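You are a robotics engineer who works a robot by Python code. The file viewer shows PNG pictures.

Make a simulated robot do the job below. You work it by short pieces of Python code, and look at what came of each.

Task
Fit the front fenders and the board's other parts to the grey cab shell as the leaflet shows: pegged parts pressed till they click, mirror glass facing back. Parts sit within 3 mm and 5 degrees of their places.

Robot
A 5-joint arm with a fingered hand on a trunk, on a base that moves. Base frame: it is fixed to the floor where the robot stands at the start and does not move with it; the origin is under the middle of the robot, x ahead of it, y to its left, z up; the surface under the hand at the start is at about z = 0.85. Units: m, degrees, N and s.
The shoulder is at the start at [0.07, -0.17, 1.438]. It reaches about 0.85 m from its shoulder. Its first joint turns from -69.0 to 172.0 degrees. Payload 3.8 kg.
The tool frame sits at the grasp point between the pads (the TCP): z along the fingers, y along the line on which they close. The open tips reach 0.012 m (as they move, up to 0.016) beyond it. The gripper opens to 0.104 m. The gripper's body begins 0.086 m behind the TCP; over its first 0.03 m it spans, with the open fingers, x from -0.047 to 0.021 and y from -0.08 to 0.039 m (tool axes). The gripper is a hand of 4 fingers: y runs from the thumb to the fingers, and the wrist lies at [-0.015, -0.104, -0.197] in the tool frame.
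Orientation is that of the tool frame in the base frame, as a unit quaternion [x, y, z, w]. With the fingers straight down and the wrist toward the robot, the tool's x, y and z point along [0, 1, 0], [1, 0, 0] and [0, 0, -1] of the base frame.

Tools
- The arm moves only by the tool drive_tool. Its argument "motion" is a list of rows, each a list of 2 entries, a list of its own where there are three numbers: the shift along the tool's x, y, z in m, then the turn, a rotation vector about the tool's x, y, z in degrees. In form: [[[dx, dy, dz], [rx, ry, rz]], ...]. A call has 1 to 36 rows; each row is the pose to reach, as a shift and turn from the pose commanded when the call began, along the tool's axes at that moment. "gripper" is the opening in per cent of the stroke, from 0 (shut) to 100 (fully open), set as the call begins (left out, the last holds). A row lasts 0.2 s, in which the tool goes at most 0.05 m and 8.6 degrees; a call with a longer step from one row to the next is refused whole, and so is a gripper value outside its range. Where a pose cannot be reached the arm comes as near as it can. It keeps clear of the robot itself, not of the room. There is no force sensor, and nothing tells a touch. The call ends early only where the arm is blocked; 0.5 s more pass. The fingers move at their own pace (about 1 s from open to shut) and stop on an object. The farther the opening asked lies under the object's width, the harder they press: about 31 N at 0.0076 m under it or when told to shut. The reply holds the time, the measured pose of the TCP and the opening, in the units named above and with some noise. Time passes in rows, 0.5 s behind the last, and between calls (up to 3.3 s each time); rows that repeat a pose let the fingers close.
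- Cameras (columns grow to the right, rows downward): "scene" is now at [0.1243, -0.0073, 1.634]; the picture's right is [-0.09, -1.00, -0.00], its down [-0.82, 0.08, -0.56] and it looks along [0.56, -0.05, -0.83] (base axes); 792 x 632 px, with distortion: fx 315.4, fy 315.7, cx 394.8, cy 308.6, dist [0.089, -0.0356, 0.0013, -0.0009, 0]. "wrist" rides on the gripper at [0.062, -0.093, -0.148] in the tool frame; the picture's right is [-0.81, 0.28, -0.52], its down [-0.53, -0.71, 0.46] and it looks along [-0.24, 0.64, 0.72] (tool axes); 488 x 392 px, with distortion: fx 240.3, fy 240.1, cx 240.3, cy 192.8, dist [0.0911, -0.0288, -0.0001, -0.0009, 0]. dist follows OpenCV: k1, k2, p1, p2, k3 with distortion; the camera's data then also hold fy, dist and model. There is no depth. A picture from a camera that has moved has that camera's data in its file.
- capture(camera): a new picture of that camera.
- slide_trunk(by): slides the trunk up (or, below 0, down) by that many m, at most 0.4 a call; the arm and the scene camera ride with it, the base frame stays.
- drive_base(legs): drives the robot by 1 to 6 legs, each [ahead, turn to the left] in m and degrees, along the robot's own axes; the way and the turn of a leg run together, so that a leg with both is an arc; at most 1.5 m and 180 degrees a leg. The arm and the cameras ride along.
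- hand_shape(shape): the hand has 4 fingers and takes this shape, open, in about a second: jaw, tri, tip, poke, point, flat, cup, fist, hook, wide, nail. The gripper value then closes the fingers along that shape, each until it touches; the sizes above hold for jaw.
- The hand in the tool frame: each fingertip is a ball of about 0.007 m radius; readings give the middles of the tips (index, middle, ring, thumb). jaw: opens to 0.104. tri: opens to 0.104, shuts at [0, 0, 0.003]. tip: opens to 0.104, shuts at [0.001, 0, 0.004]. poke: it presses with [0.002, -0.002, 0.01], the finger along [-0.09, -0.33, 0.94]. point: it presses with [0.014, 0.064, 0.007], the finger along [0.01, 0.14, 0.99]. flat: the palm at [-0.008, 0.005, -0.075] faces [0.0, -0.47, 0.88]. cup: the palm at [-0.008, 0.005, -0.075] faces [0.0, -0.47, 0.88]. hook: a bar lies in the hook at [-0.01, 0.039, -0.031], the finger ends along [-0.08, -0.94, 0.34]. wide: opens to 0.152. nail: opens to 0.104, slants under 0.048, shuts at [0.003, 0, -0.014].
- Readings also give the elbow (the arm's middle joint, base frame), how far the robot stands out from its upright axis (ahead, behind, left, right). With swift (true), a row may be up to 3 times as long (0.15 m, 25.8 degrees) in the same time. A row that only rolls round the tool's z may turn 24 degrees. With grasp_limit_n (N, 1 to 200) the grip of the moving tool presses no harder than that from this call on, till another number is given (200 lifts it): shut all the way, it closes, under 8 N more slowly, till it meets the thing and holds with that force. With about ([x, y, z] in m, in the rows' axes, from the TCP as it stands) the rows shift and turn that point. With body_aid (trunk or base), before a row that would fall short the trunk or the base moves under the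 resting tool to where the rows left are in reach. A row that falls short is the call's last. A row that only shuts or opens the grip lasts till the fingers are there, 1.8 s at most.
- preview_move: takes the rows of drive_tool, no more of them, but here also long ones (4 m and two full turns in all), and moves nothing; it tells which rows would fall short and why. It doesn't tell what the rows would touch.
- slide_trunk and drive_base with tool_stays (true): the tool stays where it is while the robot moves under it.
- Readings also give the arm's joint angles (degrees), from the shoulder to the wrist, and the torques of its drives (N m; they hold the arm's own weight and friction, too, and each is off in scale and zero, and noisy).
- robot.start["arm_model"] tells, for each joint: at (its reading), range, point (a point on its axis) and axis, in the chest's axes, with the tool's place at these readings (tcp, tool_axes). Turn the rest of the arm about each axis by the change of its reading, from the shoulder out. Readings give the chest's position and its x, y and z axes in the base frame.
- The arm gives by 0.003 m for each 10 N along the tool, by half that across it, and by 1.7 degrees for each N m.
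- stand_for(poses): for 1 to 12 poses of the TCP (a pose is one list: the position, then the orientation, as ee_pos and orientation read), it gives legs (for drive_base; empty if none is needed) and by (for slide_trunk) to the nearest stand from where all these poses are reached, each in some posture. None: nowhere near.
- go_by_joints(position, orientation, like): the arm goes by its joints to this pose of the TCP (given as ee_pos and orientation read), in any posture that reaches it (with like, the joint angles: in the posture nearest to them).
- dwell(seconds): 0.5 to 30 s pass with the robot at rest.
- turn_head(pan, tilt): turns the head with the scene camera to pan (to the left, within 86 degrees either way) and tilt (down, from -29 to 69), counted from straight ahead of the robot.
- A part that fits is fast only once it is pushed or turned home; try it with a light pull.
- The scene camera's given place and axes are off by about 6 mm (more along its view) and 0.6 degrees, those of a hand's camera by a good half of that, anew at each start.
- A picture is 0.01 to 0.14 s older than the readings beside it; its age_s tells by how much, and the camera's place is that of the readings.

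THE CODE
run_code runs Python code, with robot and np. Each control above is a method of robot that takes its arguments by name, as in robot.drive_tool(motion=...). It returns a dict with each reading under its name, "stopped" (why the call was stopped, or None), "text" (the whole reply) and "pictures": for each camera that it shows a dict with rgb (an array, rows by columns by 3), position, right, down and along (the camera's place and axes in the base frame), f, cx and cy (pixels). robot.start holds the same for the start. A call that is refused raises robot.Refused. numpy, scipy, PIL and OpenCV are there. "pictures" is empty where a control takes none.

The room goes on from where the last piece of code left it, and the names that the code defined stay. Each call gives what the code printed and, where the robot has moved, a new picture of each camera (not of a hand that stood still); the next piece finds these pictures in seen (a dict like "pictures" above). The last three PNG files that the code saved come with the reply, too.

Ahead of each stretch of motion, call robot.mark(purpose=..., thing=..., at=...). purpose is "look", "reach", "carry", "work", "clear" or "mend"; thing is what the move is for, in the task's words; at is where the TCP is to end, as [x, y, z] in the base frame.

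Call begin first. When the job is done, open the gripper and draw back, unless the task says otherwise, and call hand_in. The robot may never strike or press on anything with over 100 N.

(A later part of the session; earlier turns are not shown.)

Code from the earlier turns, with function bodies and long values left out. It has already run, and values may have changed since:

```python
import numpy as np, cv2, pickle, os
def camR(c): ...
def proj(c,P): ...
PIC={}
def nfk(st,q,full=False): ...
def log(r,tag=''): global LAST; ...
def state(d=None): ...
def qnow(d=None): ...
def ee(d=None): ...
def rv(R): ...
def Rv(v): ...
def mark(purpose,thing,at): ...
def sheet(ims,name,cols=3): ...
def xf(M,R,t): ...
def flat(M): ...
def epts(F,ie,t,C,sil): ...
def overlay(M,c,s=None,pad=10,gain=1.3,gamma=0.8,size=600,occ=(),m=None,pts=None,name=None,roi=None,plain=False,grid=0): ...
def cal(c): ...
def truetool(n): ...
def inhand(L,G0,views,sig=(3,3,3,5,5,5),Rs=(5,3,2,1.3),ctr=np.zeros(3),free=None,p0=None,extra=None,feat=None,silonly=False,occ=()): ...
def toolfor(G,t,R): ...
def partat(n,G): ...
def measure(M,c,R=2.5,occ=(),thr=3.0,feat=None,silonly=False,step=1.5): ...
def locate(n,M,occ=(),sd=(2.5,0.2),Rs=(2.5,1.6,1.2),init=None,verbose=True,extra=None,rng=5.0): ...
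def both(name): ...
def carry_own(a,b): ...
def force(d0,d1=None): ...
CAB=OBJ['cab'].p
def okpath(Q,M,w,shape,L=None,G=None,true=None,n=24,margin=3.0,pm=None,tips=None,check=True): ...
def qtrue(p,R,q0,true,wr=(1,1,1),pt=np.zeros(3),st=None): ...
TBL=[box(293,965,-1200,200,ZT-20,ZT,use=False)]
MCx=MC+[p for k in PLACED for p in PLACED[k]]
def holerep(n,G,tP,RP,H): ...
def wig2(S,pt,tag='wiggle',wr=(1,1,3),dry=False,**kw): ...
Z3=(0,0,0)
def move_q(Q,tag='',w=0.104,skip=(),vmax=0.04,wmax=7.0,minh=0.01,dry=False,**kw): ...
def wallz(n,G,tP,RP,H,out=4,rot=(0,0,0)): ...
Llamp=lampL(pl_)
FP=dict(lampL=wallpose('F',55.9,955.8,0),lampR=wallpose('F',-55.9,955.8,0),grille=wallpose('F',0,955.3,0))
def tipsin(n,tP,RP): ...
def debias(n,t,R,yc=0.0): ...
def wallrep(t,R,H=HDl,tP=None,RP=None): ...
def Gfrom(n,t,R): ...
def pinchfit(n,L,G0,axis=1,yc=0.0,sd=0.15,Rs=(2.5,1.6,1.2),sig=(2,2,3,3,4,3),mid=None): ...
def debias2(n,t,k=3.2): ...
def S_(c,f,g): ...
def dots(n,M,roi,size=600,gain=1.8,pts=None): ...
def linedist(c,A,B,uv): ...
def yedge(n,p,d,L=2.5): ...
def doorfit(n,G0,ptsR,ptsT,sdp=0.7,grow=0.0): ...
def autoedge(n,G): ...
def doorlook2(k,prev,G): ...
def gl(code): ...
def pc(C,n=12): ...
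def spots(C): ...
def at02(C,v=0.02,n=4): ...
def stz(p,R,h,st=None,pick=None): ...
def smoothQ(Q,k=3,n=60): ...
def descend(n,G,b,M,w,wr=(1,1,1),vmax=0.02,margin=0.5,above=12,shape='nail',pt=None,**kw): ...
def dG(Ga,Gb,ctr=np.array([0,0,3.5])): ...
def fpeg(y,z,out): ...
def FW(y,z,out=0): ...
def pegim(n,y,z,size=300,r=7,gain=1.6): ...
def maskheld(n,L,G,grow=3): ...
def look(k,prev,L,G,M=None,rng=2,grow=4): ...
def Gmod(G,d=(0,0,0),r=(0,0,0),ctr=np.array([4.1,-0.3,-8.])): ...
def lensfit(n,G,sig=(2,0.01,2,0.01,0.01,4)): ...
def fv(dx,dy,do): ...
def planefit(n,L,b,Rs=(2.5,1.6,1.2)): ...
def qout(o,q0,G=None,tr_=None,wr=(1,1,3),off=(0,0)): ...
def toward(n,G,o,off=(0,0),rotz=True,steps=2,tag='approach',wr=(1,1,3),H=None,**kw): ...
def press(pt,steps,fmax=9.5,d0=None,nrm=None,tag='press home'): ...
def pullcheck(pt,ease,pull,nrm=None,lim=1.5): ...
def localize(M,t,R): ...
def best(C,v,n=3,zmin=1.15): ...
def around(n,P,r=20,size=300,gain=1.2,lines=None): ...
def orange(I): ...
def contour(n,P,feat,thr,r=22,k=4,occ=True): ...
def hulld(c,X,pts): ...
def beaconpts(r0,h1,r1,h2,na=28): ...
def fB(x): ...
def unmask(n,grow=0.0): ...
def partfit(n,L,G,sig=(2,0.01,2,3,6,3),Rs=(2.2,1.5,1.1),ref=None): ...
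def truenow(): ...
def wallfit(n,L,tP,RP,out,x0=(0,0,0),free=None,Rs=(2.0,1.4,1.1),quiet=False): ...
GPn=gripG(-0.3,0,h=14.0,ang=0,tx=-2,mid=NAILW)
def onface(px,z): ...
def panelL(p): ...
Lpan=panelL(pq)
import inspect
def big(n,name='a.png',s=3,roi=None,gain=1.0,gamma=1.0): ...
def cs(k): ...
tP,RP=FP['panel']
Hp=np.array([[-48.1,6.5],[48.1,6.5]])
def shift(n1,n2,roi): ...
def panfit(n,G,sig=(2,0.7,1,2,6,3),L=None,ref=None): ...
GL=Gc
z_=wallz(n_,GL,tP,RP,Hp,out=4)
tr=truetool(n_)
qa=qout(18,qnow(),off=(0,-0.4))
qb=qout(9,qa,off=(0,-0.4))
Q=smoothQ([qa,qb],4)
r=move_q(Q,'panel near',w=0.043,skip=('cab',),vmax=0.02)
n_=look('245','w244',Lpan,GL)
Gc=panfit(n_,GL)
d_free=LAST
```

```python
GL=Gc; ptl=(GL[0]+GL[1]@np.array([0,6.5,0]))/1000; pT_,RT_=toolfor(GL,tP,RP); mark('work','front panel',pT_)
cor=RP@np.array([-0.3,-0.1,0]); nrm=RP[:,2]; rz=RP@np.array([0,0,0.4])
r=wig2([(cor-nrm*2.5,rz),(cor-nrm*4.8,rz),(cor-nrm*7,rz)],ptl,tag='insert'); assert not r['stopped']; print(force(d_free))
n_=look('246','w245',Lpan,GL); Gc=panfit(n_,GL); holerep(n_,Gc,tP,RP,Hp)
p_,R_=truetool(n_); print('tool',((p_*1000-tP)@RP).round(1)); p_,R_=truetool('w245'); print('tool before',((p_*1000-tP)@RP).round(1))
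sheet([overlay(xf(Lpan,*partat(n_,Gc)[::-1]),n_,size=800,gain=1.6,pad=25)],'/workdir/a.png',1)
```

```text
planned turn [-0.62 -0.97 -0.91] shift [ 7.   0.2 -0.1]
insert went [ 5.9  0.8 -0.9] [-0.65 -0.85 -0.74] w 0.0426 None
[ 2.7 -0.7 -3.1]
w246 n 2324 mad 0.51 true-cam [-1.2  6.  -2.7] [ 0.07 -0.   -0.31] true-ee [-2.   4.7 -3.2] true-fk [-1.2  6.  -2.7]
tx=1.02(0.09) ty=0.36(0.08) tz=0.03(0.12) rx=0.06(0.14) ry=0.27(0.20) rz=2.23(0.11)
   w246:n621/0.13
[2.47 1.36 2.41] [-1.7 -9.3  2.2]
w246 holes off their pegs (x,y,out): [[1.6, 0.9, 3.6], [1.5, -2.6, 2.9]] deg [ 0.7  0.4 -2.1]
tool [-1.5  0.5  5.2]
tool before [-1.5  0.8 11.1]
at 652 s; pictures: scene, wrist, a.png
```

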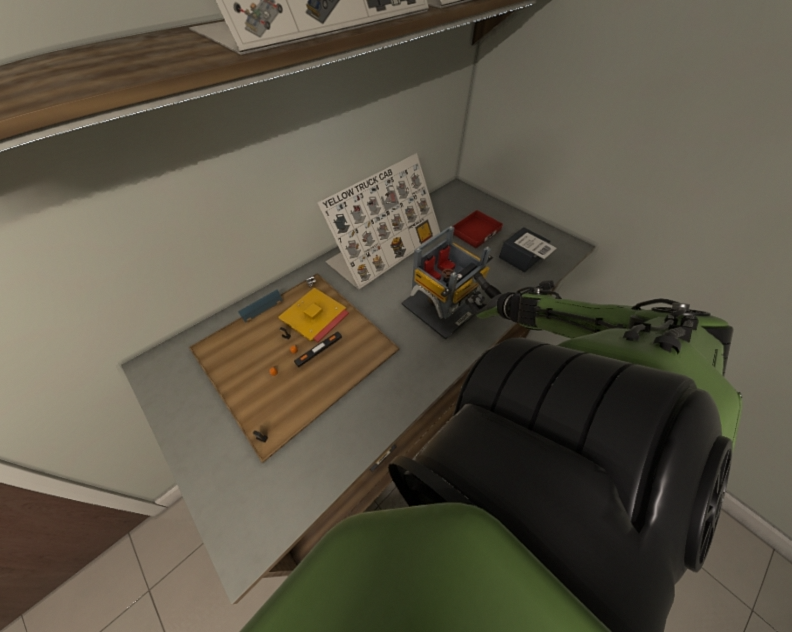

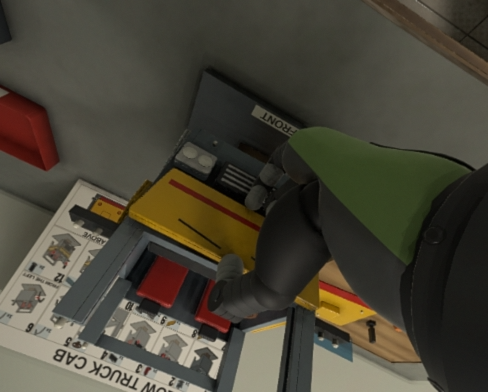

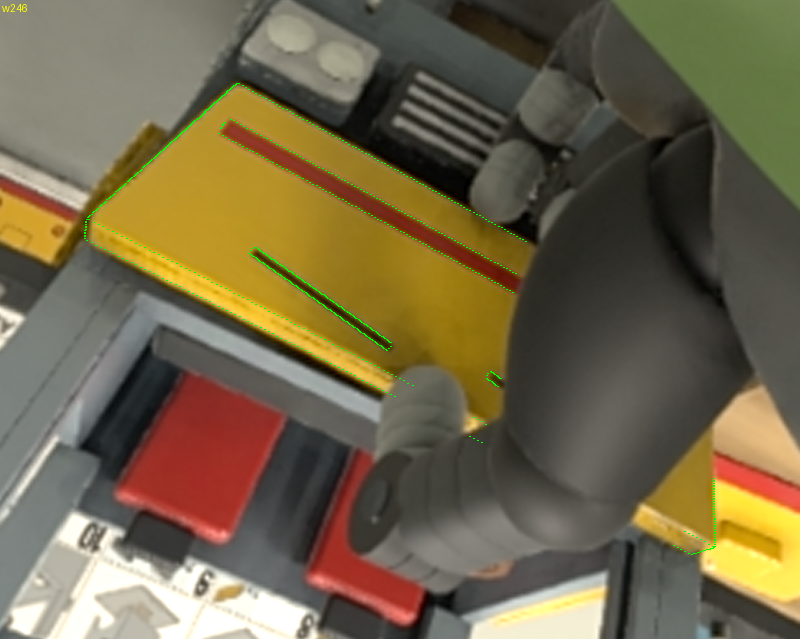

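```python
n='w246'; unmask(n,-1)
for o_,x0 in ((2.0,(2.0,0,-2)),(3.3,(1.5,-0.8,-2)),(4.2,(1.0,-1.3,-2)),(5.1,(0.6,-1.9,-2))):
    print('out',o_); p=wallfit(n,Lpan,tP,RP,o_,x0,free=dict(ry=2,rx=2))
print('free'); p=wallfit(n,Lpan,tP,RP,3.3,(1.5,-0.8,-2),free=dict(o=4,ry=3,rx=2.0))
print(PIC['w245']['read']['fingertips'],PIC['w246']['read']['fingertips'])
print('lamp R'); wallfit(n,Llamp,FP['lampR'][0],RP,0)
big('w246',roi=(110,140,340,340),s=6,gain=1.8,gamma=0.8)
```

```text
out 2.0
x=2.19(0.10) y=-1.78(0.05) rz=-3.62(0.19) ry=3.14(0.37) rx=-3.99(0.25)
   w246:n556/0.32
out 3.3
x=1.28(0.06) y=-0.73(0.04) rz=-2.11(0.11) ry=0.34(0.18) rx=0.76(0.11)
   w246:n619/0.13
out 4.2
x=1.14(0.07) y=-0.11(0.04) rz=-2.43(0.13) ry=0.80(0.21) rx=1.18(0.11)
   w246:n620/0.17
out 5.1
x=0.81(0.09) y=-2.31(0.10) rz=-2.70(0.16) ry=1.97(0.34) rx=-0.87(0.26)
   w246:n335/0.24
free
x=1.30(0.06) y=-0.86(0.09) rz=-2.11(0.12) o=3.13(0.12) ry=0.38(0.20) rx=0.68(0.13)
   w246:n620/0.13
[[0.0012, 0.0277, -0.0138], [-0.0093, -0.0016, -0.0593], [-0.0245, -0.0039, -0.0655], [0.0012, -0.0296, -0.0142]] [[0.0012, 0.0277, -0.0138], [-0.0093, -0.0016, -0.0593], [-0.0245, -0.0039, -0.0655], [0.0015, -0.0294, -0.0142]]
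lamp R
x=0.25(0.09) y=-0.53(0.07) rz=-0.68(0.45)
   w246:n189/0.29
at 652 s; pictures: a.png
```

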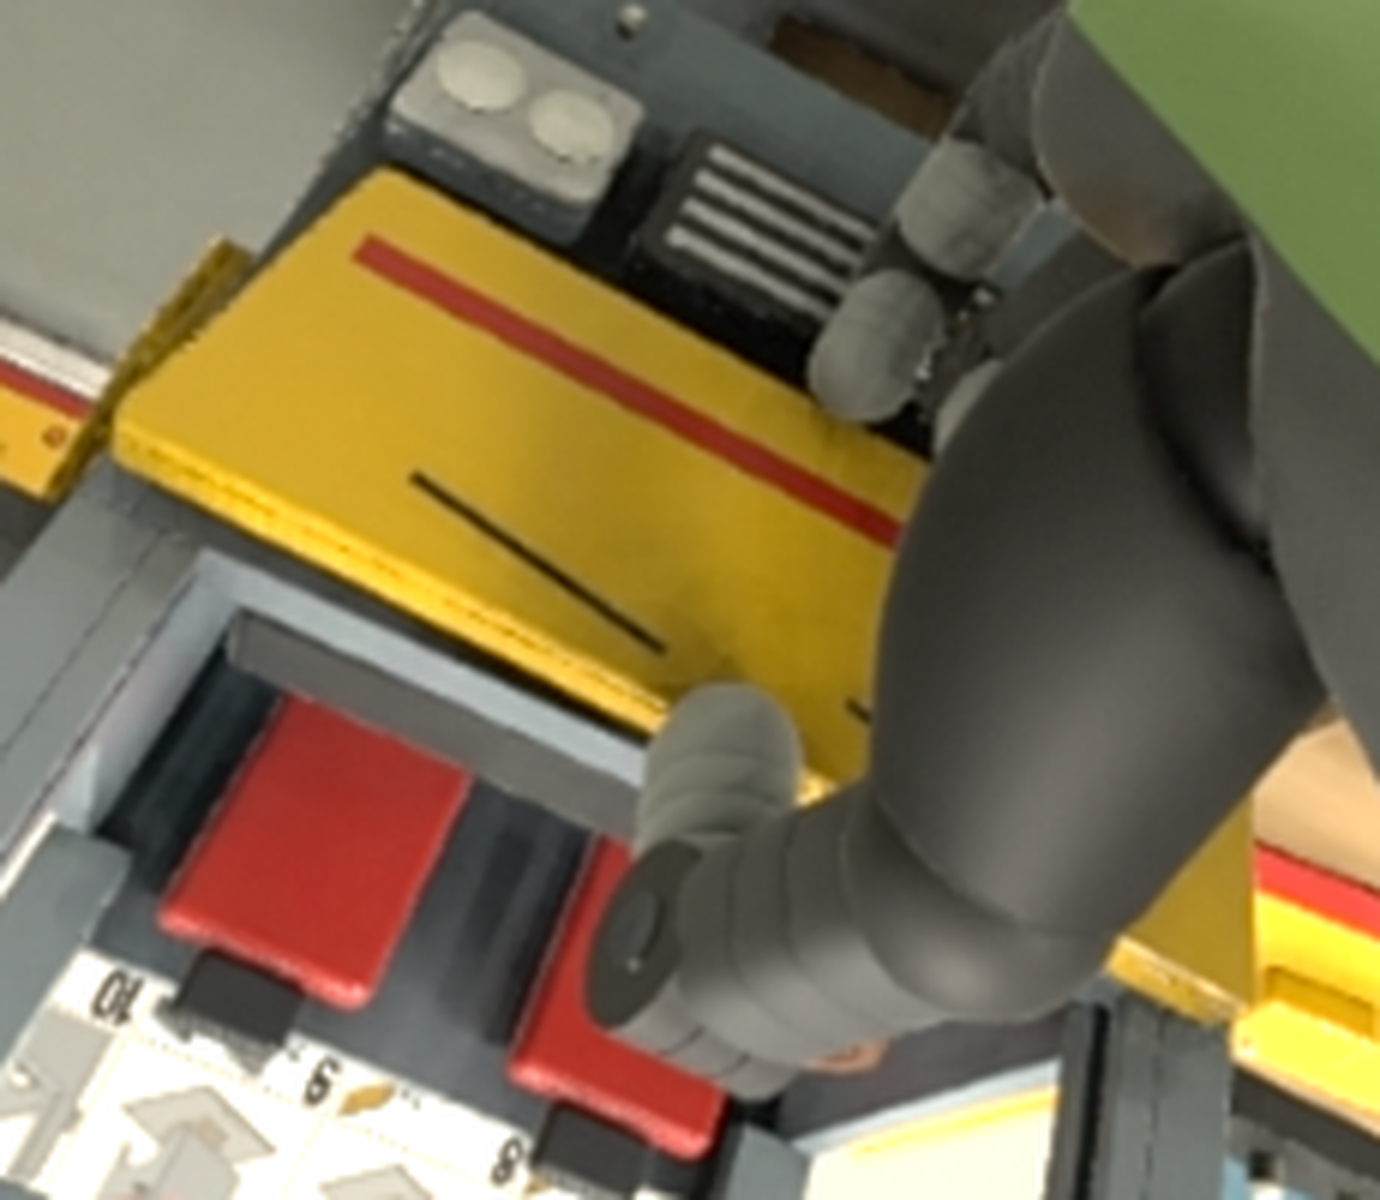

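```python
cor=RP@np.array([-0.7,-0.6,0]); rz=RP@np.array([0,0,2.0])
r=wig2([(nrm*2.8,Z3),(nrm*3+cor,rz),(nrm*1.2+cor,rz),(-nrm*0.6+cor,rz)],ptl,tag='correct+insert'); assert not r['stopped']; print(force(d_free))
def panlook(k,prev,G,L=None,H=None):
    L=Lpan if L is None else L; H=Hp if H is None else H
    n_=look(k,prev,L,G); Gc=panfit(n_,G,L=L); holerep(n_,Gc,tP,RP,H)
    p_,R_=truetool(n_); print('tool',((p_*1000-tP)@RP).round(1))
    sheet([overlay(xf(L,*partat(n_,Gc)[::-1]),n_,size=800,gain=1.6,pad=25)],'/workdir/a.png',1); return n_,Gc
n_,Gc=panlook('247','w246',Gc)
```

```text
planned turn [-1.86  0.65  0.56] shift [ 0.6  0.7 -0.6]
correct+insert went [ 0.1 -0.1  0.1] [-1.84  0.78  0.62] w 0.0424 None
[ 5.5 -0.6 -5.5]
w247 n 2129 mad 0.50 true-cam [-2.8  5.7 -1.8] [ 0.09  0.29 -0.16] true-ee [-4.1  4.  -2.6] true-fk [-2.8  5.7 -1.8]
tx=-0.57(0.08) ty=0.09(0.08) tz=-0.03(0.12) rx=0.26(0.13) ry=0.47(0.20) rz=-1.12(0.11)
   w247:n623/0.13
[2.02 1.44 2.41] [-1.5 -8.8  1.1]
w247 holes off their pegs (x,y,out): [[1.4, -0.5, 5.2], [1.4, 0.8, 4.0]] deg [-0.2  0.7  0.8]
tool [-0.9  1.5  6.7]
at 654 s; pictures: scene, wrist, a.png
```

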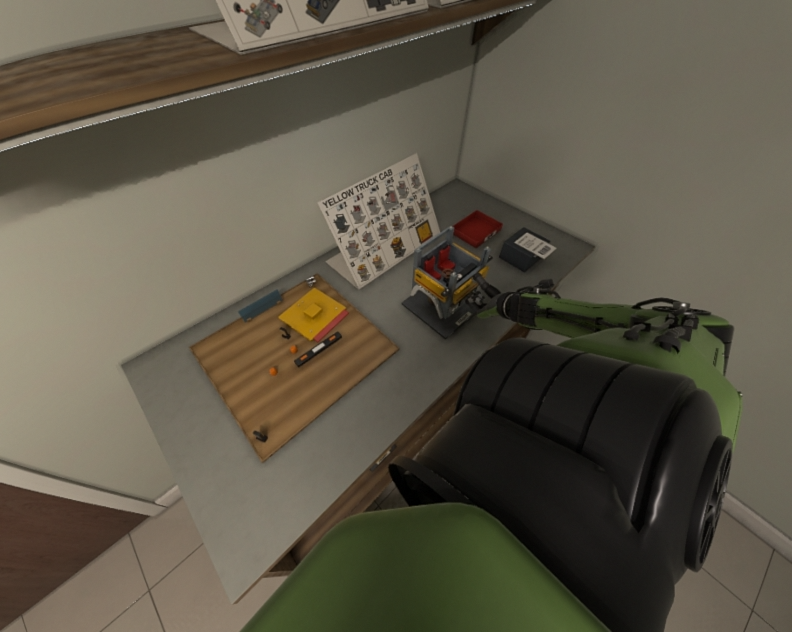

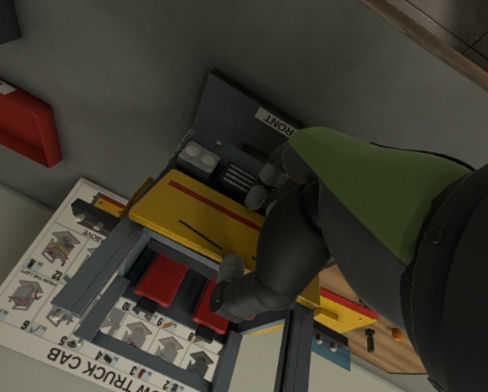

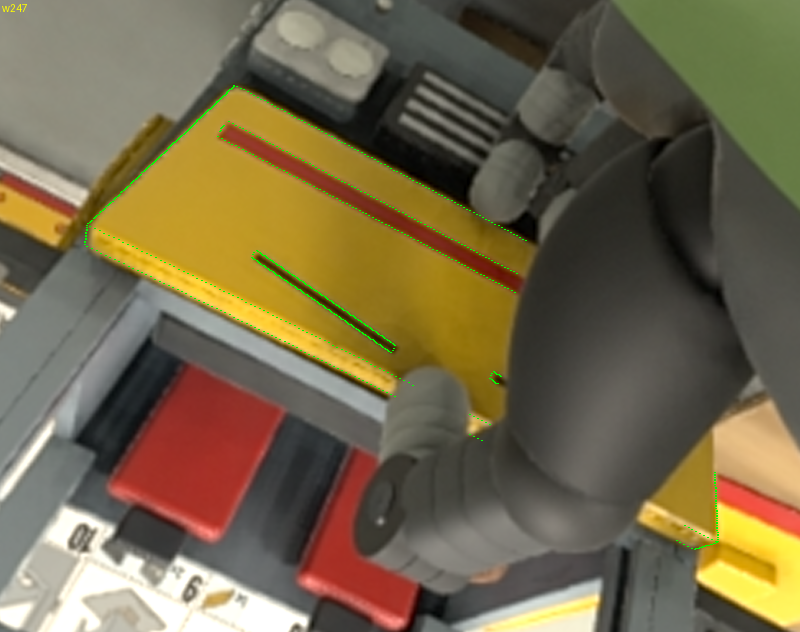

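```python
GS={}
for n,G_ in (('w245',GL),('w246',(np.array([2.47,1.36,2.41]),Rv([-1.7,-9.3,2.2])@GPn[1])),('w247',Gc)):
    maskheld(n,Lpan,G_,grow=2)
    for it in range(2): locate(n,MCx,init=PIC[n]['own'],rng=0.5,Rs=(1.6,1.2,1.0))
    unmask(n,-1); holerep(n,G_,tP,RP,Hp); p_,R_=truetool(n); print('tool',((p_*1000-tP)@RP).round(1)); GS[n]=G_
maskheld('w247',Lpan,Gc,grow=2)
overlay(MCx,'w247',size=1400,gain=1.7,roi=(40,50,380,392),name='/workdir/a.png'); unmask('w247',-1)
```

```text
w245 n 1927 mad 0.41 true-cam [-1.2  8.5 -3.3] [-0.04 -0.06 -0.38] true-ee [-2.2  6.4 -3.5] true-fk [-1.2  8.5 -3.3]
w245 n 1830 mad 0.37 true-cam [-1.   8.8 -3.4] [ 0.15 -0.08 -0.28] true-ee [-2.   6.6 -3.6] true-fk [-1.   8.8 -3.4]
w245 holes off their pegs (x,y,out): [[-1.6, 0.1, 10.0], [-1.6, -1.0, 7.6]] deg [-0.5  1.4 -0.7]
tool [-3.4  0.7 11. ]
w246 n 2424 mad 0.42 true-cam [-0.9  6.5 -2.9] [-0.08 -0.05 -0.54] true-ee [-1.7  5.1 -3.4] true-fk [-0.9  6.5 -2.9]
w246 n 1969 mad 0.41 true-cam [-1.1  7.9 -2.8] [ 0.06 -0.04 -0.14] true-ee [-1.9  6.6 -3.3] true-fk [-1.1  7.9 -2.8]
w246 holes off their pegs (x,y,out): [[-0.3, 0.7, 3.6], [-0.4, -2.7, 2.7]] deg [ 0.7  0.5 -2. ]
tool [-3.4  0.4  5.1]
w247 n 2079 mad 0.50 true-cam [-2.7  5.7 -1.8] [ 0.09  0.27 -0.07] true-ee [-4.   4.  -2.6] true-fk [-2.7  5.7 -1.8]
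w247 n 2053 mad 0.45 true-cam [-0.7  5.4 -2.5] [0.12 0.04 0.13] true-ee [-2.   3.7 -3.3] true-fk [-0.7  5.4 -2.5]
w247 holes off their pegs (x,y,out): [[1.7, -1.2, 3.4], [1.7, 0.1, 1.7]] deg [0.  1.  0.8]
tool [-0.6  0.8  4.6]
at 654 s; pictures: a.png
```

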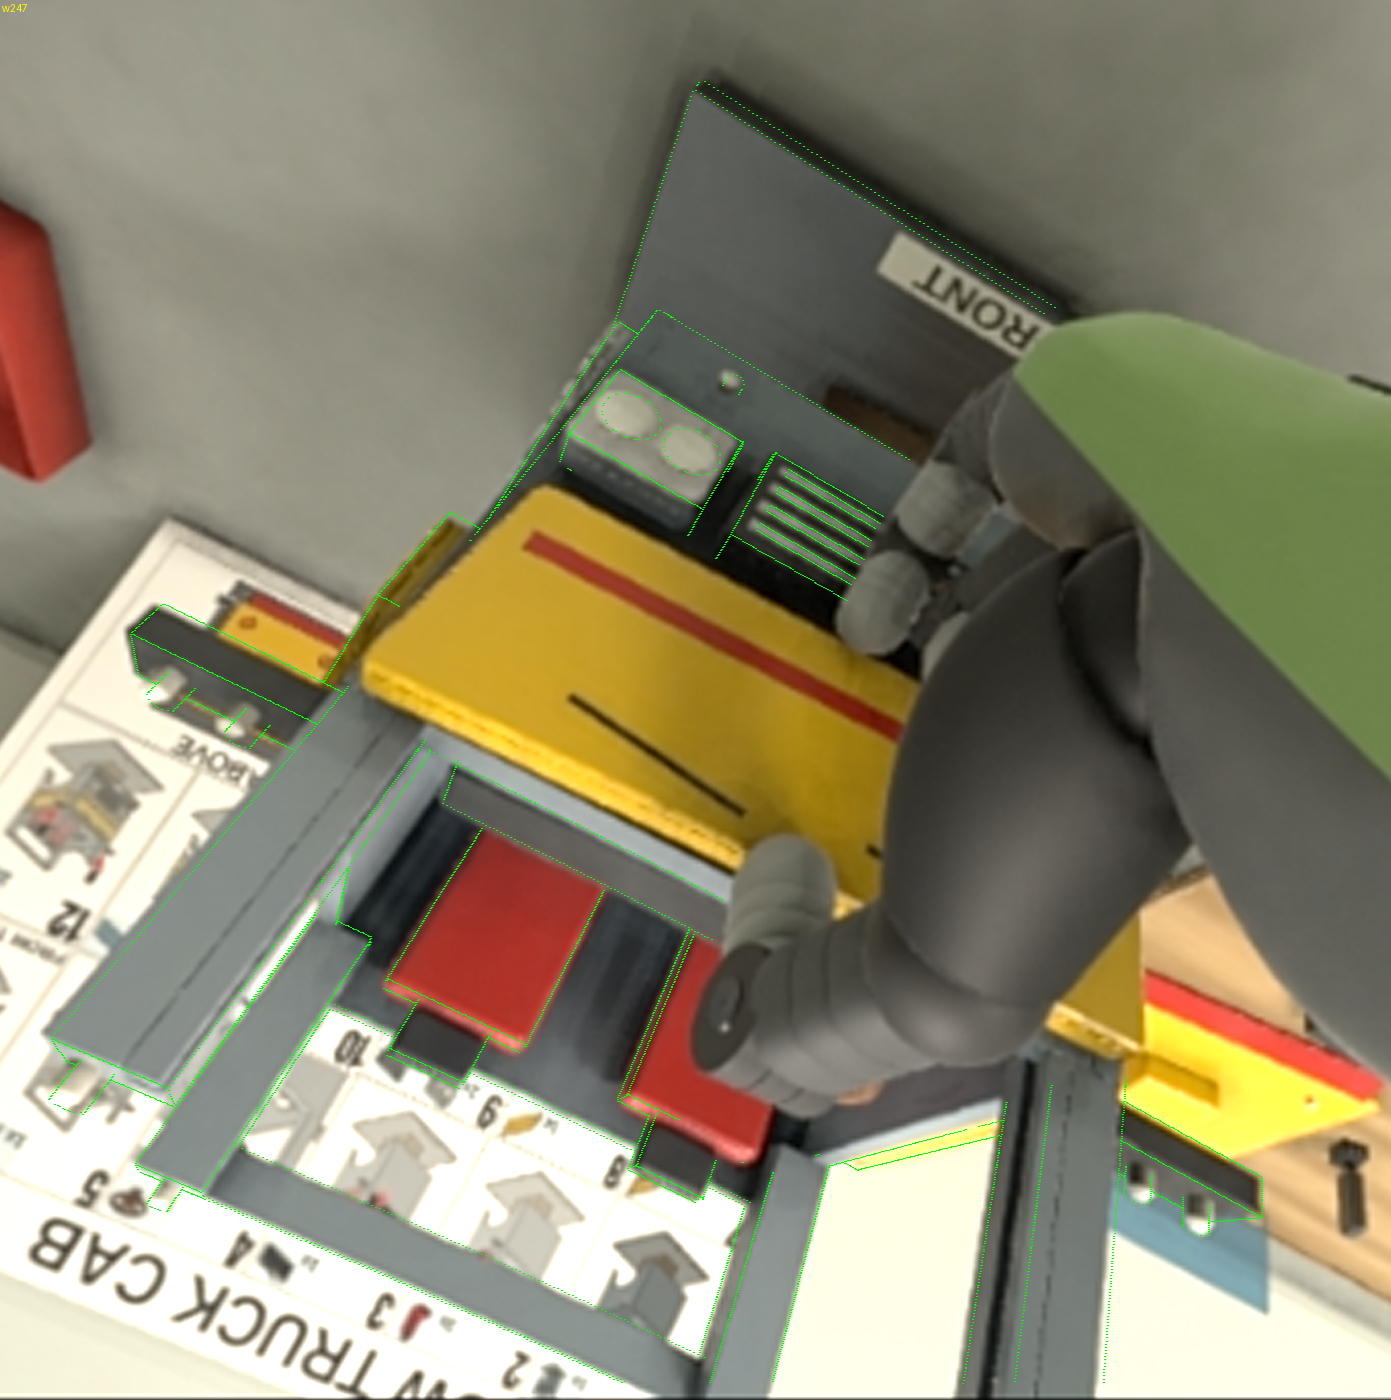

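```python
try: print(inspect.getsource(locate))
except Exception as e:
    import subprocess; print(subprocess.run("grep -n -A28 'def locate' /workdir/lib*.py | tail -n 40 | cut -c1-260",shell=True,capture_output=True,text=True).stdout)
print(subprocess.run("grep -h -A50 '^def fit(' /workdir/lib*.py | tail -n 55 | cut -c1-240",shell=True,capture_output=True,text=True).stdout)
```

```text
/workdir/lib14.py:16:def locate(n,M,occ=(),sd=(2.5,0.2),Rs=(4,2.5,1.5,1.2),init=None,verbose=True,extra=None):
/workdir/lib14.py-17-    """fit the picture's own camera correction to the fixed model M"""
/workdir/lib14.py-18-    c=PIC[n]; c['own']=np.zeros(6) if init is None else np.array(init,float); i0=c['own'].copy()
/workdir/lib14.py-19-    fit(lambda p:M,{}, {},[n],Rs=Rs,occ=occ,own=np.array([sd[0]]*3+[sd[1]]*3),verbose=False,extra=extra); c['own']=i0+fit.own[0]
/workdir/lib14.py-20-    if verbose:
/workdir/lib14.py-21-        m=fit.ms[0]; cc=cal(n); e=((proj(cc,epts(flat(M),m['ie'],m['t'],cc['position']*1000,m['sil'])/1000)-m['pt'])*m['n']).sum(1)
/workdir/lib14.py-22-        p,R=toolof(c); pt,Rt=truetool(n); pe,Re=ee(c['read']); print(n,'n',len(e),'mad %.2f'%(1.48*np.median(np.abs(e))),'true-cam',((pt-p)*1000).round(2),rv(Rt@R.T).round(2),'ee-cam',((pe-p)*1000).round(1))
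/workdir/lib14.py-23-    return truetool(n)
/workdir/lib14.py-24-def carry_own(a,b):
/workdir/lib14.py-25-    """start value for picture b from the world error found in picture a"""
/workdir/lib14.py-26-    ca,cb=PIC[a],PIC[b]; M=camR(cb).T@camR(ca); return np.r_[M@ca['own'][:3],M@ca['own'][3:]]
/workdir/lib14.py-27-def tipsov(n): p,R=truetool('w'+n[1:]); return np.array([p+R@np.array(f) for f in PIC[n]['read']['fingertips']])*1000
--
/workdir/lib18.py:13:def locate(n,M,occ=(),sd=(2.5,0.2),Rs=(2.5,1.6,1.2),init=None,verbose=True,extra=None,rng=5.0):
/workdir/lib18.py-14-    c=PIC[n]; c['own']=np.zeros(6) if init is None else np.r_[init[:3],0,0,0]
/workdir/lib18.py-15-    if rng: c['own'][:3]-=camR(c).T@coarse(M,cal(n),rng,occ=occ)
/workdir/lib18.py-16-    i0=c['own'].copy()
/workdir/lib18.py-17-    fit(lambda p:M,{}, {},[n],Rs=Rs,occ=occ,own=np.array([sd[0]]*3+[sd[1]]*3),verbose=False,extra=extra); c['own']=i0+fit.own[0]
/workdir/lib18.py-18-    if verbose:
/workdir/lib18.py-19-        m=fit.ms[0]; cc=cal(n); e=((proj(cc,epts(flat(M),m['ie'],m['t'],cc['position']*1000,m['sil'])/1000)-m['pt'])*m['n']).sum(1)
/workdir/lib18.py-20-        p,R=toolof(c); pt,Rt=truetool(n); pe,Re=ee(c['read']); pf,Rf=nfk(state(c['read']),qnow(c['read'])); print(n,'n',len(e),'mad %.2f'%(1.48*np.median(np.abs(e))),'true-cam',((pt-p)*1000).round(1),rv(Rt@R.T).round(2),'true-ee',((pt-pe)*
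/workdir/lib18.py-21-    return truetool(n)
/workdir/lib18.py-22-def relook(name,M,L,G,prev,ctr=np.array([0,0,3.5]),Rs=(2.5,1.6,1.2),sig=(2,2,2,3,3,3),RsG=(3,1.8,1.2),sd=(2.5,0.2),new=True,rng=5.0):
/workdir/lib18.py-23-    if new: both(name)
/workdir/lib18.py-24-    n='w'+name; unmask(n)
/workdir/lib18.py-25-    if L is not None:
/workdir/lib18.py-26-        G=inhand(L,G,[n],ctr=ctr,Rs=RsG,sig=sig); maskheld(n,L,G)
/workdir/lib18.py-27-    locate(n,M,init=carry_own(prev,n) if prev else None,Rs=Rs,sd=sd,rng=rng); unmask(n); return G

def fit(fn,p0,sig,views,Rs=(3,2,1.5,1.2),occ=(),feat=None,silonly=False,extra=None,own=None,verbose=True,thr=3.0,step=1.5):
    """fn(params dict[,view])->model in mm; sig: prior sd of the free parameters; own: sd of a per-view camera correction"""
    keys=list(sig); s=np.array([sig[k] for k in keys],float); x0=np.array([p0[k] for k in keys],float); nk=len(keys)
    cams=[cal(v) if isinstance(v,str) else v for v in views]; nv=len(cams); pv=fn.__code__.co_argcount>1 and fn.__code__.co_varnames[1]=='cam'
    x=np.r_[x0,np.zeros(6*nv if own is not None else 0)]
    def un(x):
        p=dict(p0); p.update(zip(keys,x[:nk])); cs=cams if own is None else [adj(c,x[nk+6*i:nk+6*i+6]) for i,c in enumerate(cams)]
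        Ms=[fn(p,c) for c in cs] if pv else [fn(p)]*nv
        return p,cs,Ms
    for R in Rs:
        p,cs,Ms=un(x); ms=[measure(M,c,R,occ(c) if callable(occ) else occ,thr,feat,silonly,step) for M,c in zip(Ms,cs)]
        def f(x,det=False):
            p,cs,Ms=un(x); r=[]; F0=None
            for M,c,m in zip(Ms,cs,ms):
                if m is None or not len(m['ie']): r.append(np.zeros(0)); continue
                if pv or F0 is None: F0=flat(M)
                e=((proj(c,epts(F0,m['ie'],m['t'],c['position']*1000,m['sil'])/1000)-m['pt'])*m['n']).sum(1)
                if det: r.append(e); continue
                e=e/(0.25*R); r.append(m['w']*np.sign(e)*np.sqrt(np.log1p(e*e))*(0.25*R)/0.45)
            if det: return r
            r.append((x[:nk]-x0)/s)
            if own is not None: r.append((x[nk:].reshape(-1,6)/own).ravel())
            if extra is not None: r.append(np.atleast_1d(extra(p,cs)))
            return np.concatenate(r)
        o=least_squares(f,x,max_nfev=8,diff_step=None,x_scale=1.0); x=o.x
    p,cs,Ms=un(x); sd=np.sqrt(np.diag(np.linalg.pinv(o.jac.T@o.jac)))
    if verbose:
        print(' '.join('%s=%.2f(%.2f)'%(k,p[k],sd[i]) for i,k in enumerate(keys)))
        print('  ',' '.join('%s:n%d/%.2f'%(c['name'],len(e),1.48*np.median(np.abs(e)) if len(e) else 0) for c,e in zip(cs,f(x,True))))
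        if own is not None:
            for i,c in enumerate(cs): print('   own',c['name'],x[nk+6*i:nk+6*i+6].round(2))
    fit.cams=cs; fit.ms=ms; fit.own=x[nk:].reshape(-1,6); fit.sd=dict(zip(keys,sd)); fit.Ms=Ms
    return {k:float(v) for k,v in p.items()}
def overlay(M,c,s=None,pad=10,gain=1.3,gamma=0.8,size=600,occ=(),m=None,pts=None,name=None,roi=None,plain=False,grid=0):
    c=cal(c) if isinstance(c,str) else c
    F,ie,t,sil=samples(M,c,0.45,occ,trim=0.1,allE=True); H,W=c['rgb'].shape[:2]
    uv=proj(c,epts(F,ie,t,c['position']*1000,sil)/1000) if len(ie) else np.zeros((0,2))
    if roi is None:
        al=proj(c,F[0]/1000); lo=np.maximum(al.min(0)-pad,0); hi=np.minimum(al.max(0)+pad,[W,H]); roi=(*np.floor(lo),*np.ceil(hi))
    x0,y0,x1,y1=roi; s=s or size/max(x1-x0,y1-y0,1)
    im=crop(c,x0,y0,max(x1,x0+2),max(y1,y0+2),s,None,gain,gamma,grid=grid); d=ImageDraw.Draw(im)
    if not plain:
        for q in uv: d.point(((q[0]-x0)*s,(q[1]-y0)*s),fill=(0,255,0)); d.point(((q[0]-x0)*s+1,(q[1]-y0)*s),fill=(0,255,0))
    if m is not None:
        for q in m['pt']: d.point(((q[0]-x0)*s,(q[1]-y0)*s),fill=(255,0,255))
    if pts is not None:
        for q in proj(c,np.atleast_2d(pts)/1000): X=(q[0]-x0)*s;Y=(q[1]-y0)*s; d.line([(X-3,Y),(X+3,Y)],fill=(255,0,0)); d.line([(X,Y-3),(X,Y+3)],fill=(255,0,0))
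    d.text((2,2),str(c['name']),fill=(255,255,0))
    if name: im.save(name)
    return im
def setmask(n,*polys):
at 654 s; pictures: none, as the robot has not moved
```

```python
def score(n,M,R=1.5):
    cc=cal(n); m=measure(M,cc,R,(),3.0,None,False,1.0)
    e=((proj(cc,epts(flat(M),m['ie'],m['t'],cc['position']*1000,m['sil'])/1000)-m['pt'])*m['n']).sum(1)
    return float(np.sum(m['w']**2*np.exp(-e*e/(2*0.35**2)))),len(e),1.48*np.median(np.abs(e))
def multiloc(n,M,starts,L=None,G=None,grow=2,rep=None):
    if L is not None: maskheld(n,L,G,grow=grow)
    o0=PIC[n]['own'].copy(); res=[]
    for d in starts:
        ini=o0.copy(); ini[:3]+=camR(PIC[n]).T@np.array(d,float)
        locate(n,M,init=ini,rng=0,Rs=(2.0,1.5,1.2,1.0),verbose=False); s=score(n,M); p,R=truetool(n); pf,Rf=nfk(state(PIC[n]['read']),qnow(PIC[n]['read']))
        print(n,d,'score %.0f n %d mad %.2f'%s,'true-fk',((p-pf)*1000).round(1),rv(R@Rf.T).round(2)); res.append((s[0],PIC[n]['own'].copy()))
    PIC[n]['own']=max(res,key=lambda x:x[0])[1]; unmask(n,-1)
multiloc('w247',MCx,[(0,0,0),(0,1.5,0),(0,3,0),(-1.5,3,0),(1,2.5,-1),(0,4.5,0)],Lpan,Gc)
holerep('w247',Gc,tP,RP,Hp)
maskheld('w247',Lpan,Gc,grow=2)
overlay(MCx,'w247',size=1400,gain=1.7,roi=(40,50,380,392),name='/workdir/a.png'); unmask('w247',-1)
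```

```text
w247 (0, 0, 0) score 1496 n 3175 mad 0.48 true-fk [-0.6  5.3 -2.6] [ 0.17 -0.06  0.15]
w247 (0, 1.5, 0) score 1843 n 3545 mad 0.37 true-fk [-0.5  6.9 -2.7] [-0.02 -0.1  -0.44]
w247 (0, 3, 0) score 1848 n 3549 mad 0.38 true-fk [-0.5  6.9 -2.7] [-0.02 -0.1  -0.44]
w247 (-1.5, 3, 0) score 1411 n 3351 mad 0.58 true-fk [-3.   7.6 -1.7] [-0.05  0.24 -0.72]
w247 (1, 2.5, -1) score 1847 n 3546 mad 0.37 true-fk [-0.5  6.9 -2.7] [-0.02 -0.1  -0.44]
w247 (0, 4.5, 0) score 1292 n 3010 mad 0.43 true-fk [ 0.   9.3 -2.8] [ 0.05 -0.12 -0.6 ]
w247 holes off their pegs (x,y,out): [[0.2, -1.5, 2.7], [0.2, 0.1, 2.0]] deg [0.1 0.4 1. ]
at 654 s; pictures: a.png
```

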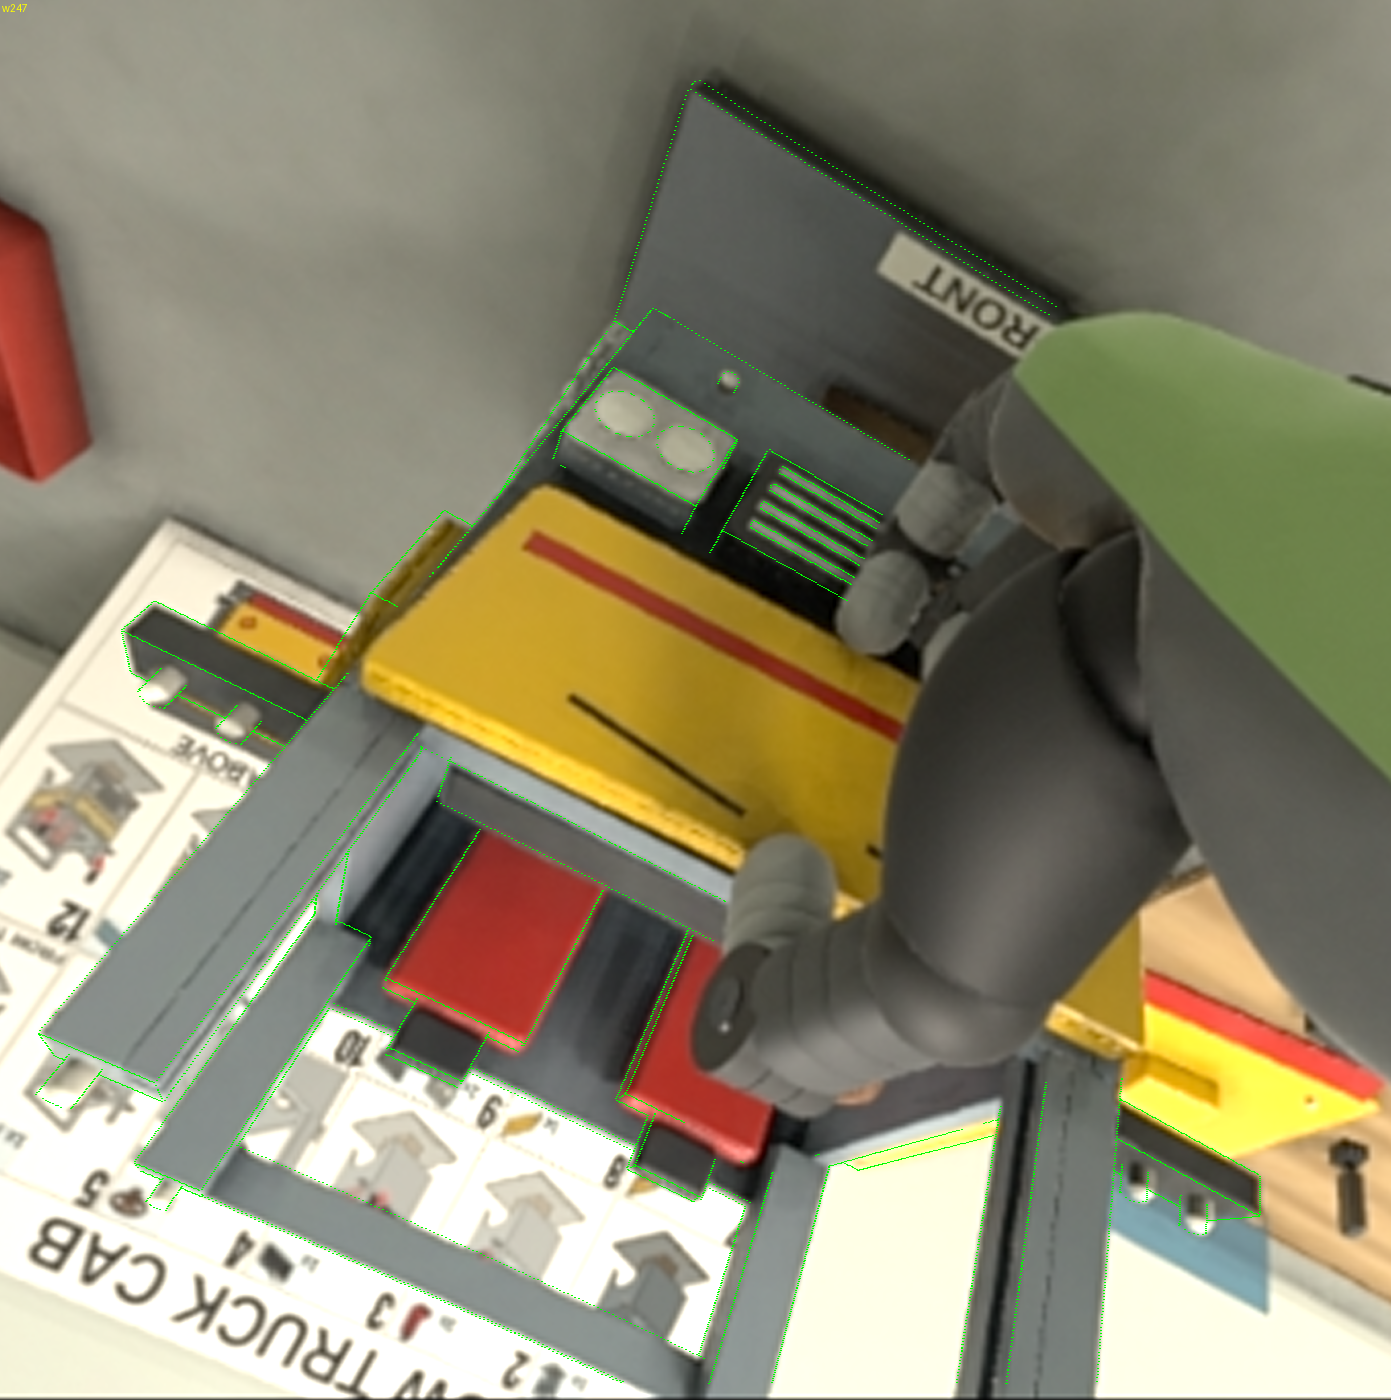

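```python
for n in ('w245','w246'):
    PIC[n]['own']=carry_own('w247',n)
    multiloc(n,MCx,[(0,0,0),(0,1.2,0),(-0.8,0.5,-0.5)],Lpan,GS[n]); holerep(n,GS[n],tP,RP,Hp)
for n in ('w245','w246','w247'):
    p_,R_=truetool(n); pe,Re=ee(PIC[n]['read']); print(n,'tool',((p_*1000-tP)@RP).round(1),'ee',((pe*1000-tP)@RP).round(1), 'force',force(PIC['w245']['read'],PIC[n]['read']))
sheet([big(n,None,s=8,roi=(118,200,230,290),gain=1.9,gamma=0.8) for n in ('w246','w247')],'/workdir/a.png',2)
```

```text
w245 (0, 0, 0) score 1821 n 3450 mad 0.41 true-fk [-1.1  7.  -3.4] [-0.1  -0.06 -0.6 ]
w245 (0, 1.2, 0) score 1555 n 3425 mad 0.51 true-fk [-0.5  7.9 -3.6] [-0.06 -0.09 -0.95]
w245 (-0.8, 0.5, -0.5) score 1820 n 3447 mad 0.41 true-fk [-1.1  7.  -3.4] [-0.1  -0.07 -0.6 ]
w245 holes off their pegs (x,y,out): [[0.2, -0.1, 9.8], [0.2, -0.8, 7.9]] deg [-0.5  1.1 -0.4]
w246 (0, 0, 0) score 1831 n 3603 mad 0.42 true-fk [-0.9  6.5 -2.9] [-0.11 -0.07 -0.56]
w246 (0, 1.2, 0) score 1321 n 3067 mad 0.44 true-fk [-1.1  7.9 -2.8] [ 0.01 -0.05 -0.21]
w246 (-0.8, 0.5, -0.5) score 1830 n 3606 mad 0.42 true-fk [-0.9  6.5 -2.9] [-0.11 -0.07 -0.56]
w246 holes off their pegs (x,y,out): [[1.1, 0.5, 3.1], [1.0, -2.6, 2.8]] deg [ 0.8  0.1 -1.9]
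w245 tool [-1.6  0.7 11. ] ee [3.2 4.3 8.8] force [0. 0. 0.]
w246 tool [-2.   0.3  4.9] ee [3.1 3.7 3.1] force [ 2.7 -0.7 -3.1]
w247 tool [-2.1  0.6  4.4] ee [3.1 4.1 2.6] force [ 5.5 -0.6 -5.5]
at 654 s; pictures: a.png
```

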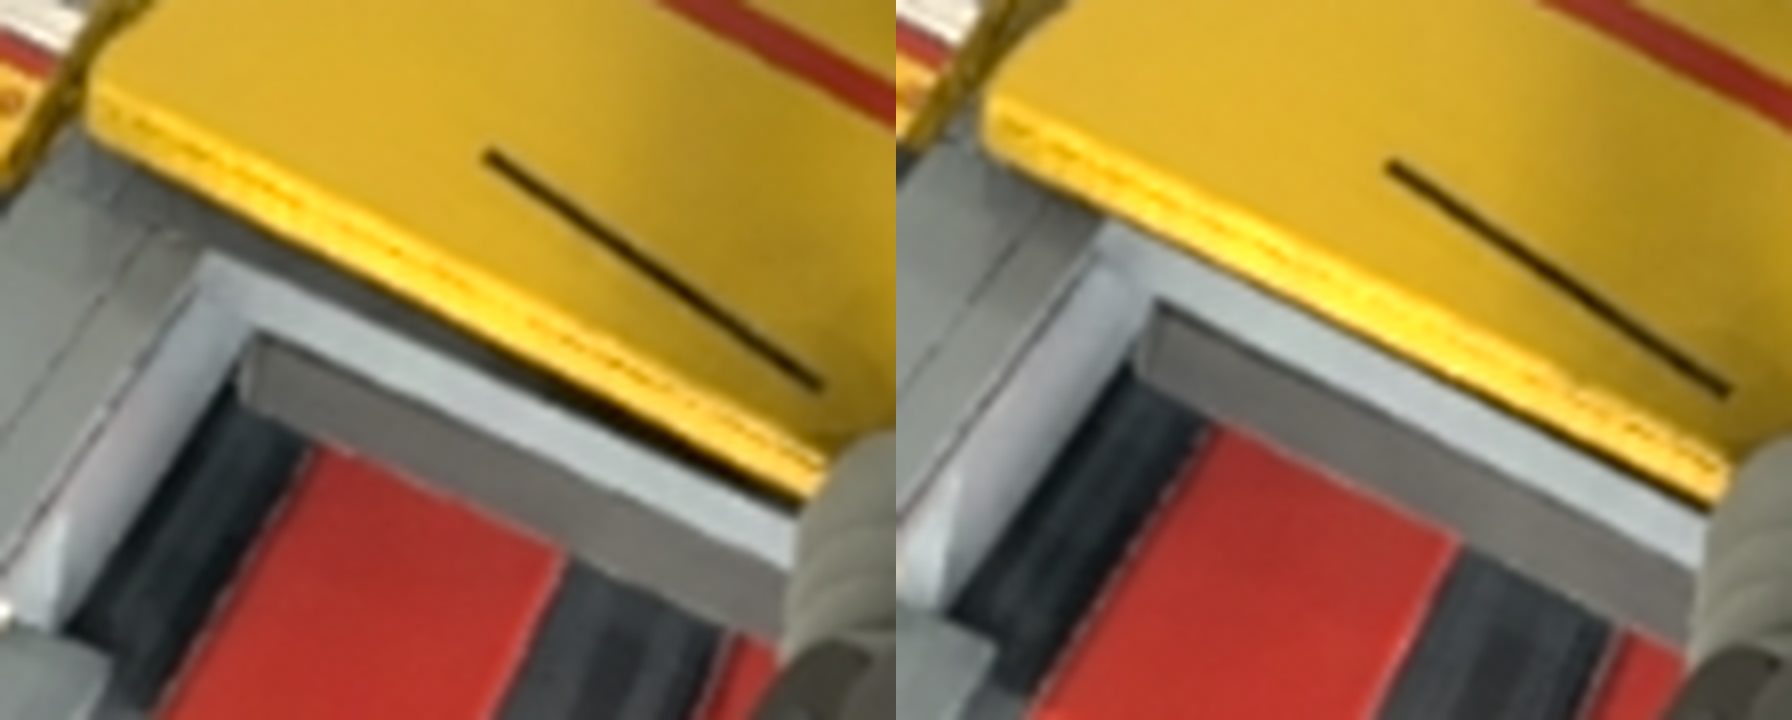

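```python
c=cal('w247'); print(((c['position']*1000-tP)@RP).round(0))
cor=RP@np.array([-1.1,-1.8,0]); rz=RP@np.array([0,0,-0.7])
r=wig2([(nrm*2.6,Z3),(nrm*2.6+cor,rz),(nrm*1.5+cor,rz),(nrm*0.0+cor,rz)],ptl,tag='correct+insert'); assert not r['stopped']; print(force(d_free))
def panlook(k,prev,G,L=None,H=None,ref=None):
    L=Lpan if L is None else L; H=Hp if H is None else H
    both(k); n_='w'+k; PIC[n_]['own']=carry_own(prev,n_); Gc=panfit(n_,G,L=L,ref=ref)
    multiloc(n_,MCx,[(0,0,0),(0,1.2,0),(0,-1.2,0),(-1,0,1)],L,Gc); holerep(n_,Gc,tP,RP,H)
    p_,R_=truetool(n_); print('tool',((p_*1000-tP)@RP).round(1))
    sheet([overlay(xf(L,*partat(n_,Gc)[::-1]),n_,size=800,gain=1.6,pad=25)],'/workdir/a.png',1); return n_,Gc
n_,Gc=panlook('248','w247',Gc)
```

```text
[ 34.  97. 158.]
planned turn [ 0.61 -0.43 -0.36] shift [ 0.   1.1 -1.8]
correct+insert went [ 0.3  1.  -1.9] [ 0.7  -0.59 -0.42] w 0.0424 None
[ 2.8 -0.5 -2.7]
tx=-0.07(0.08) ty=0.04(0.09) tz=0.10(0.14) rx=0.02(0.14) ry=-0.41(0.19) rz=-0.21(0.11)
   w248:n621/0.13
[1.88 1.48 2.49] [-1.6 -9.2  0.9]
w248 (0, 0, 0) score 1881 n 3691 mad 0.41 true-fk [-0.9  6.6 -3. ] [-0.05 -0.1  -0.47]
w248 (0, 1.2, 0) score 1383 n 3098 mad 0.43 true-fk [-1.   8.2 -3. ] [ 0.04 -0.1  -0.2 ]
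w248 (0, -1.2, 0) score 1882 n 3699 mad 0.41 true-fk [-0.9  6.6 -3. ] [-0.05 -0.1  -0.47]
w248 (-1, 0, 1) score 1876 n 3687 mad 0.41 true-fk [-0.9  6.6 -3. ] [-0.05 -0.1  -0.47]
w248 holes off their pegs (x,y,out): [[-0.7, -3.5, 2.6], [-0.7, -2.6, 2.0]] deg [0.6 0.4 0.5]
tool [-2.9 -1.6  4.4]
at 655 s; pictures: scene, wrist, a.png
```

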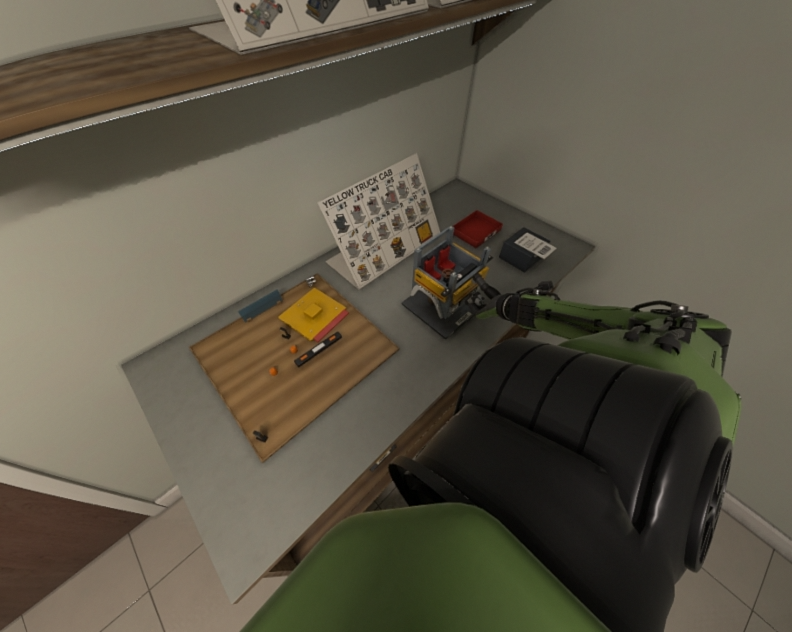

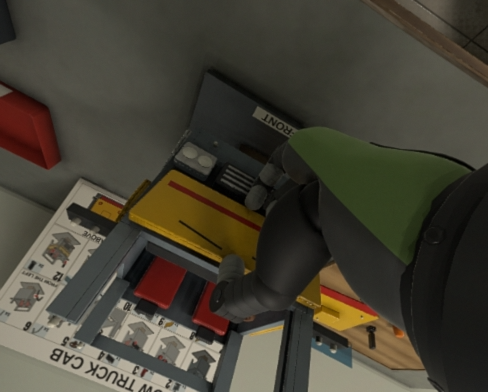

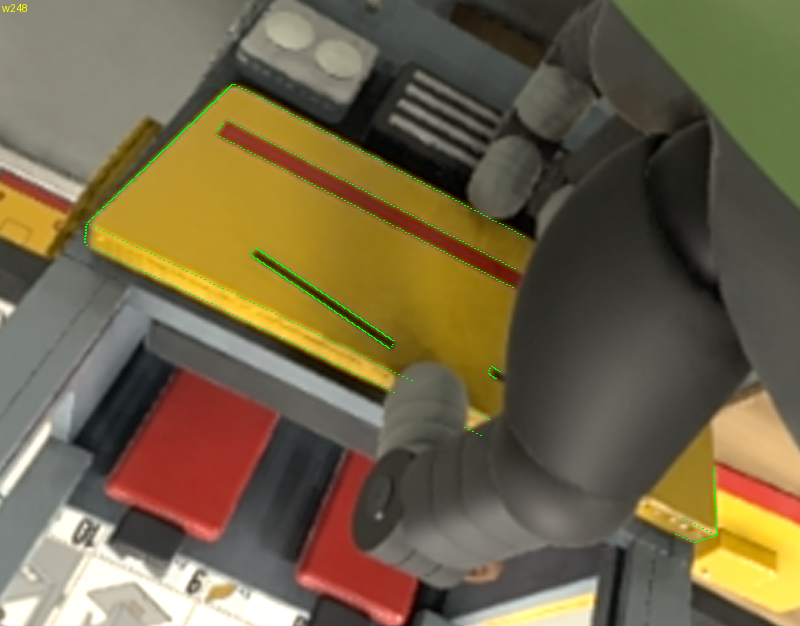

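```python
def eerep():
    pe,Re=ee(LAST); print('ee',((pe*1000-tP)@RP).round(1),'force',force(d_free))
eerep()
def slide(dx,dy,dout,drz=0,k=2):
    S=[(RP@np.array([dx,dy,dout])*(i+1)/k,RP@np.array([0,0,drz])*(i+1)/k) for i in range(k)]
    r=wig2(S,ptl,tag='slide'); assert not r['stopped']; eerep(); return r
slide(-0.3,1.2,-1.0,-0.4)
n_,Gc=panlook('249','w248',Gc)
```

```text
ee [2.5 0.6 3. ] force [ 2.8 -0.5 -2.7]
planned turn [ 0.38 -0.11 -0.1 ] shift [1.  0.3 1.2]
slide went [1.6 0.3 1.2] [ 0.38 -0.39  0.03] w 0.0424 None
ee [2.2 1.7 0.6] force [ 3.6  0.4 -3.7]
tx=0.04(0.08) ty=-0.03(0.08) tz=-0.09(0.13) rx=-0.02(0.14) ry=0.37(0.19) rz=0.16(0.11)
   w249:n621/0.13
[1.99 1.44 2.41] [-1.6 -8.9  1.1]
w249 (0, 0, 0) score 1901 n 3718 mad 0.42 true-fk [-1.6  6.6 -3.5] [-0.15  0.07 -0.52]
w249 (0, 1.2, 0) score 1563 n 3388 mad 0.51 true-fk [-0.6  8.  -3.9] [-0.26  0.02 -1.12]
w249 (0, -1.2, 0) score 1898 n 3713 mad 0.42 true-fk [-1.6  6.6 -3.5] [-0.15  0.07 -0.52]
w249 (-1, 0, 1) score 1901 n 3717 mad 0.41 true-fk [-1.6  6.6 -3.5] [-0.15  0.07 -0.53]
w249 holes off their pegs (x,y,out): [[-0.9, -2.4, 1.5], [-0.9, -2.3, 1.6]] deg [ 0.9 -0.   0.1]
tool [-3.2 -0.9  3.5]
at 655 s; pictures: scene, wrist, a.png
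```

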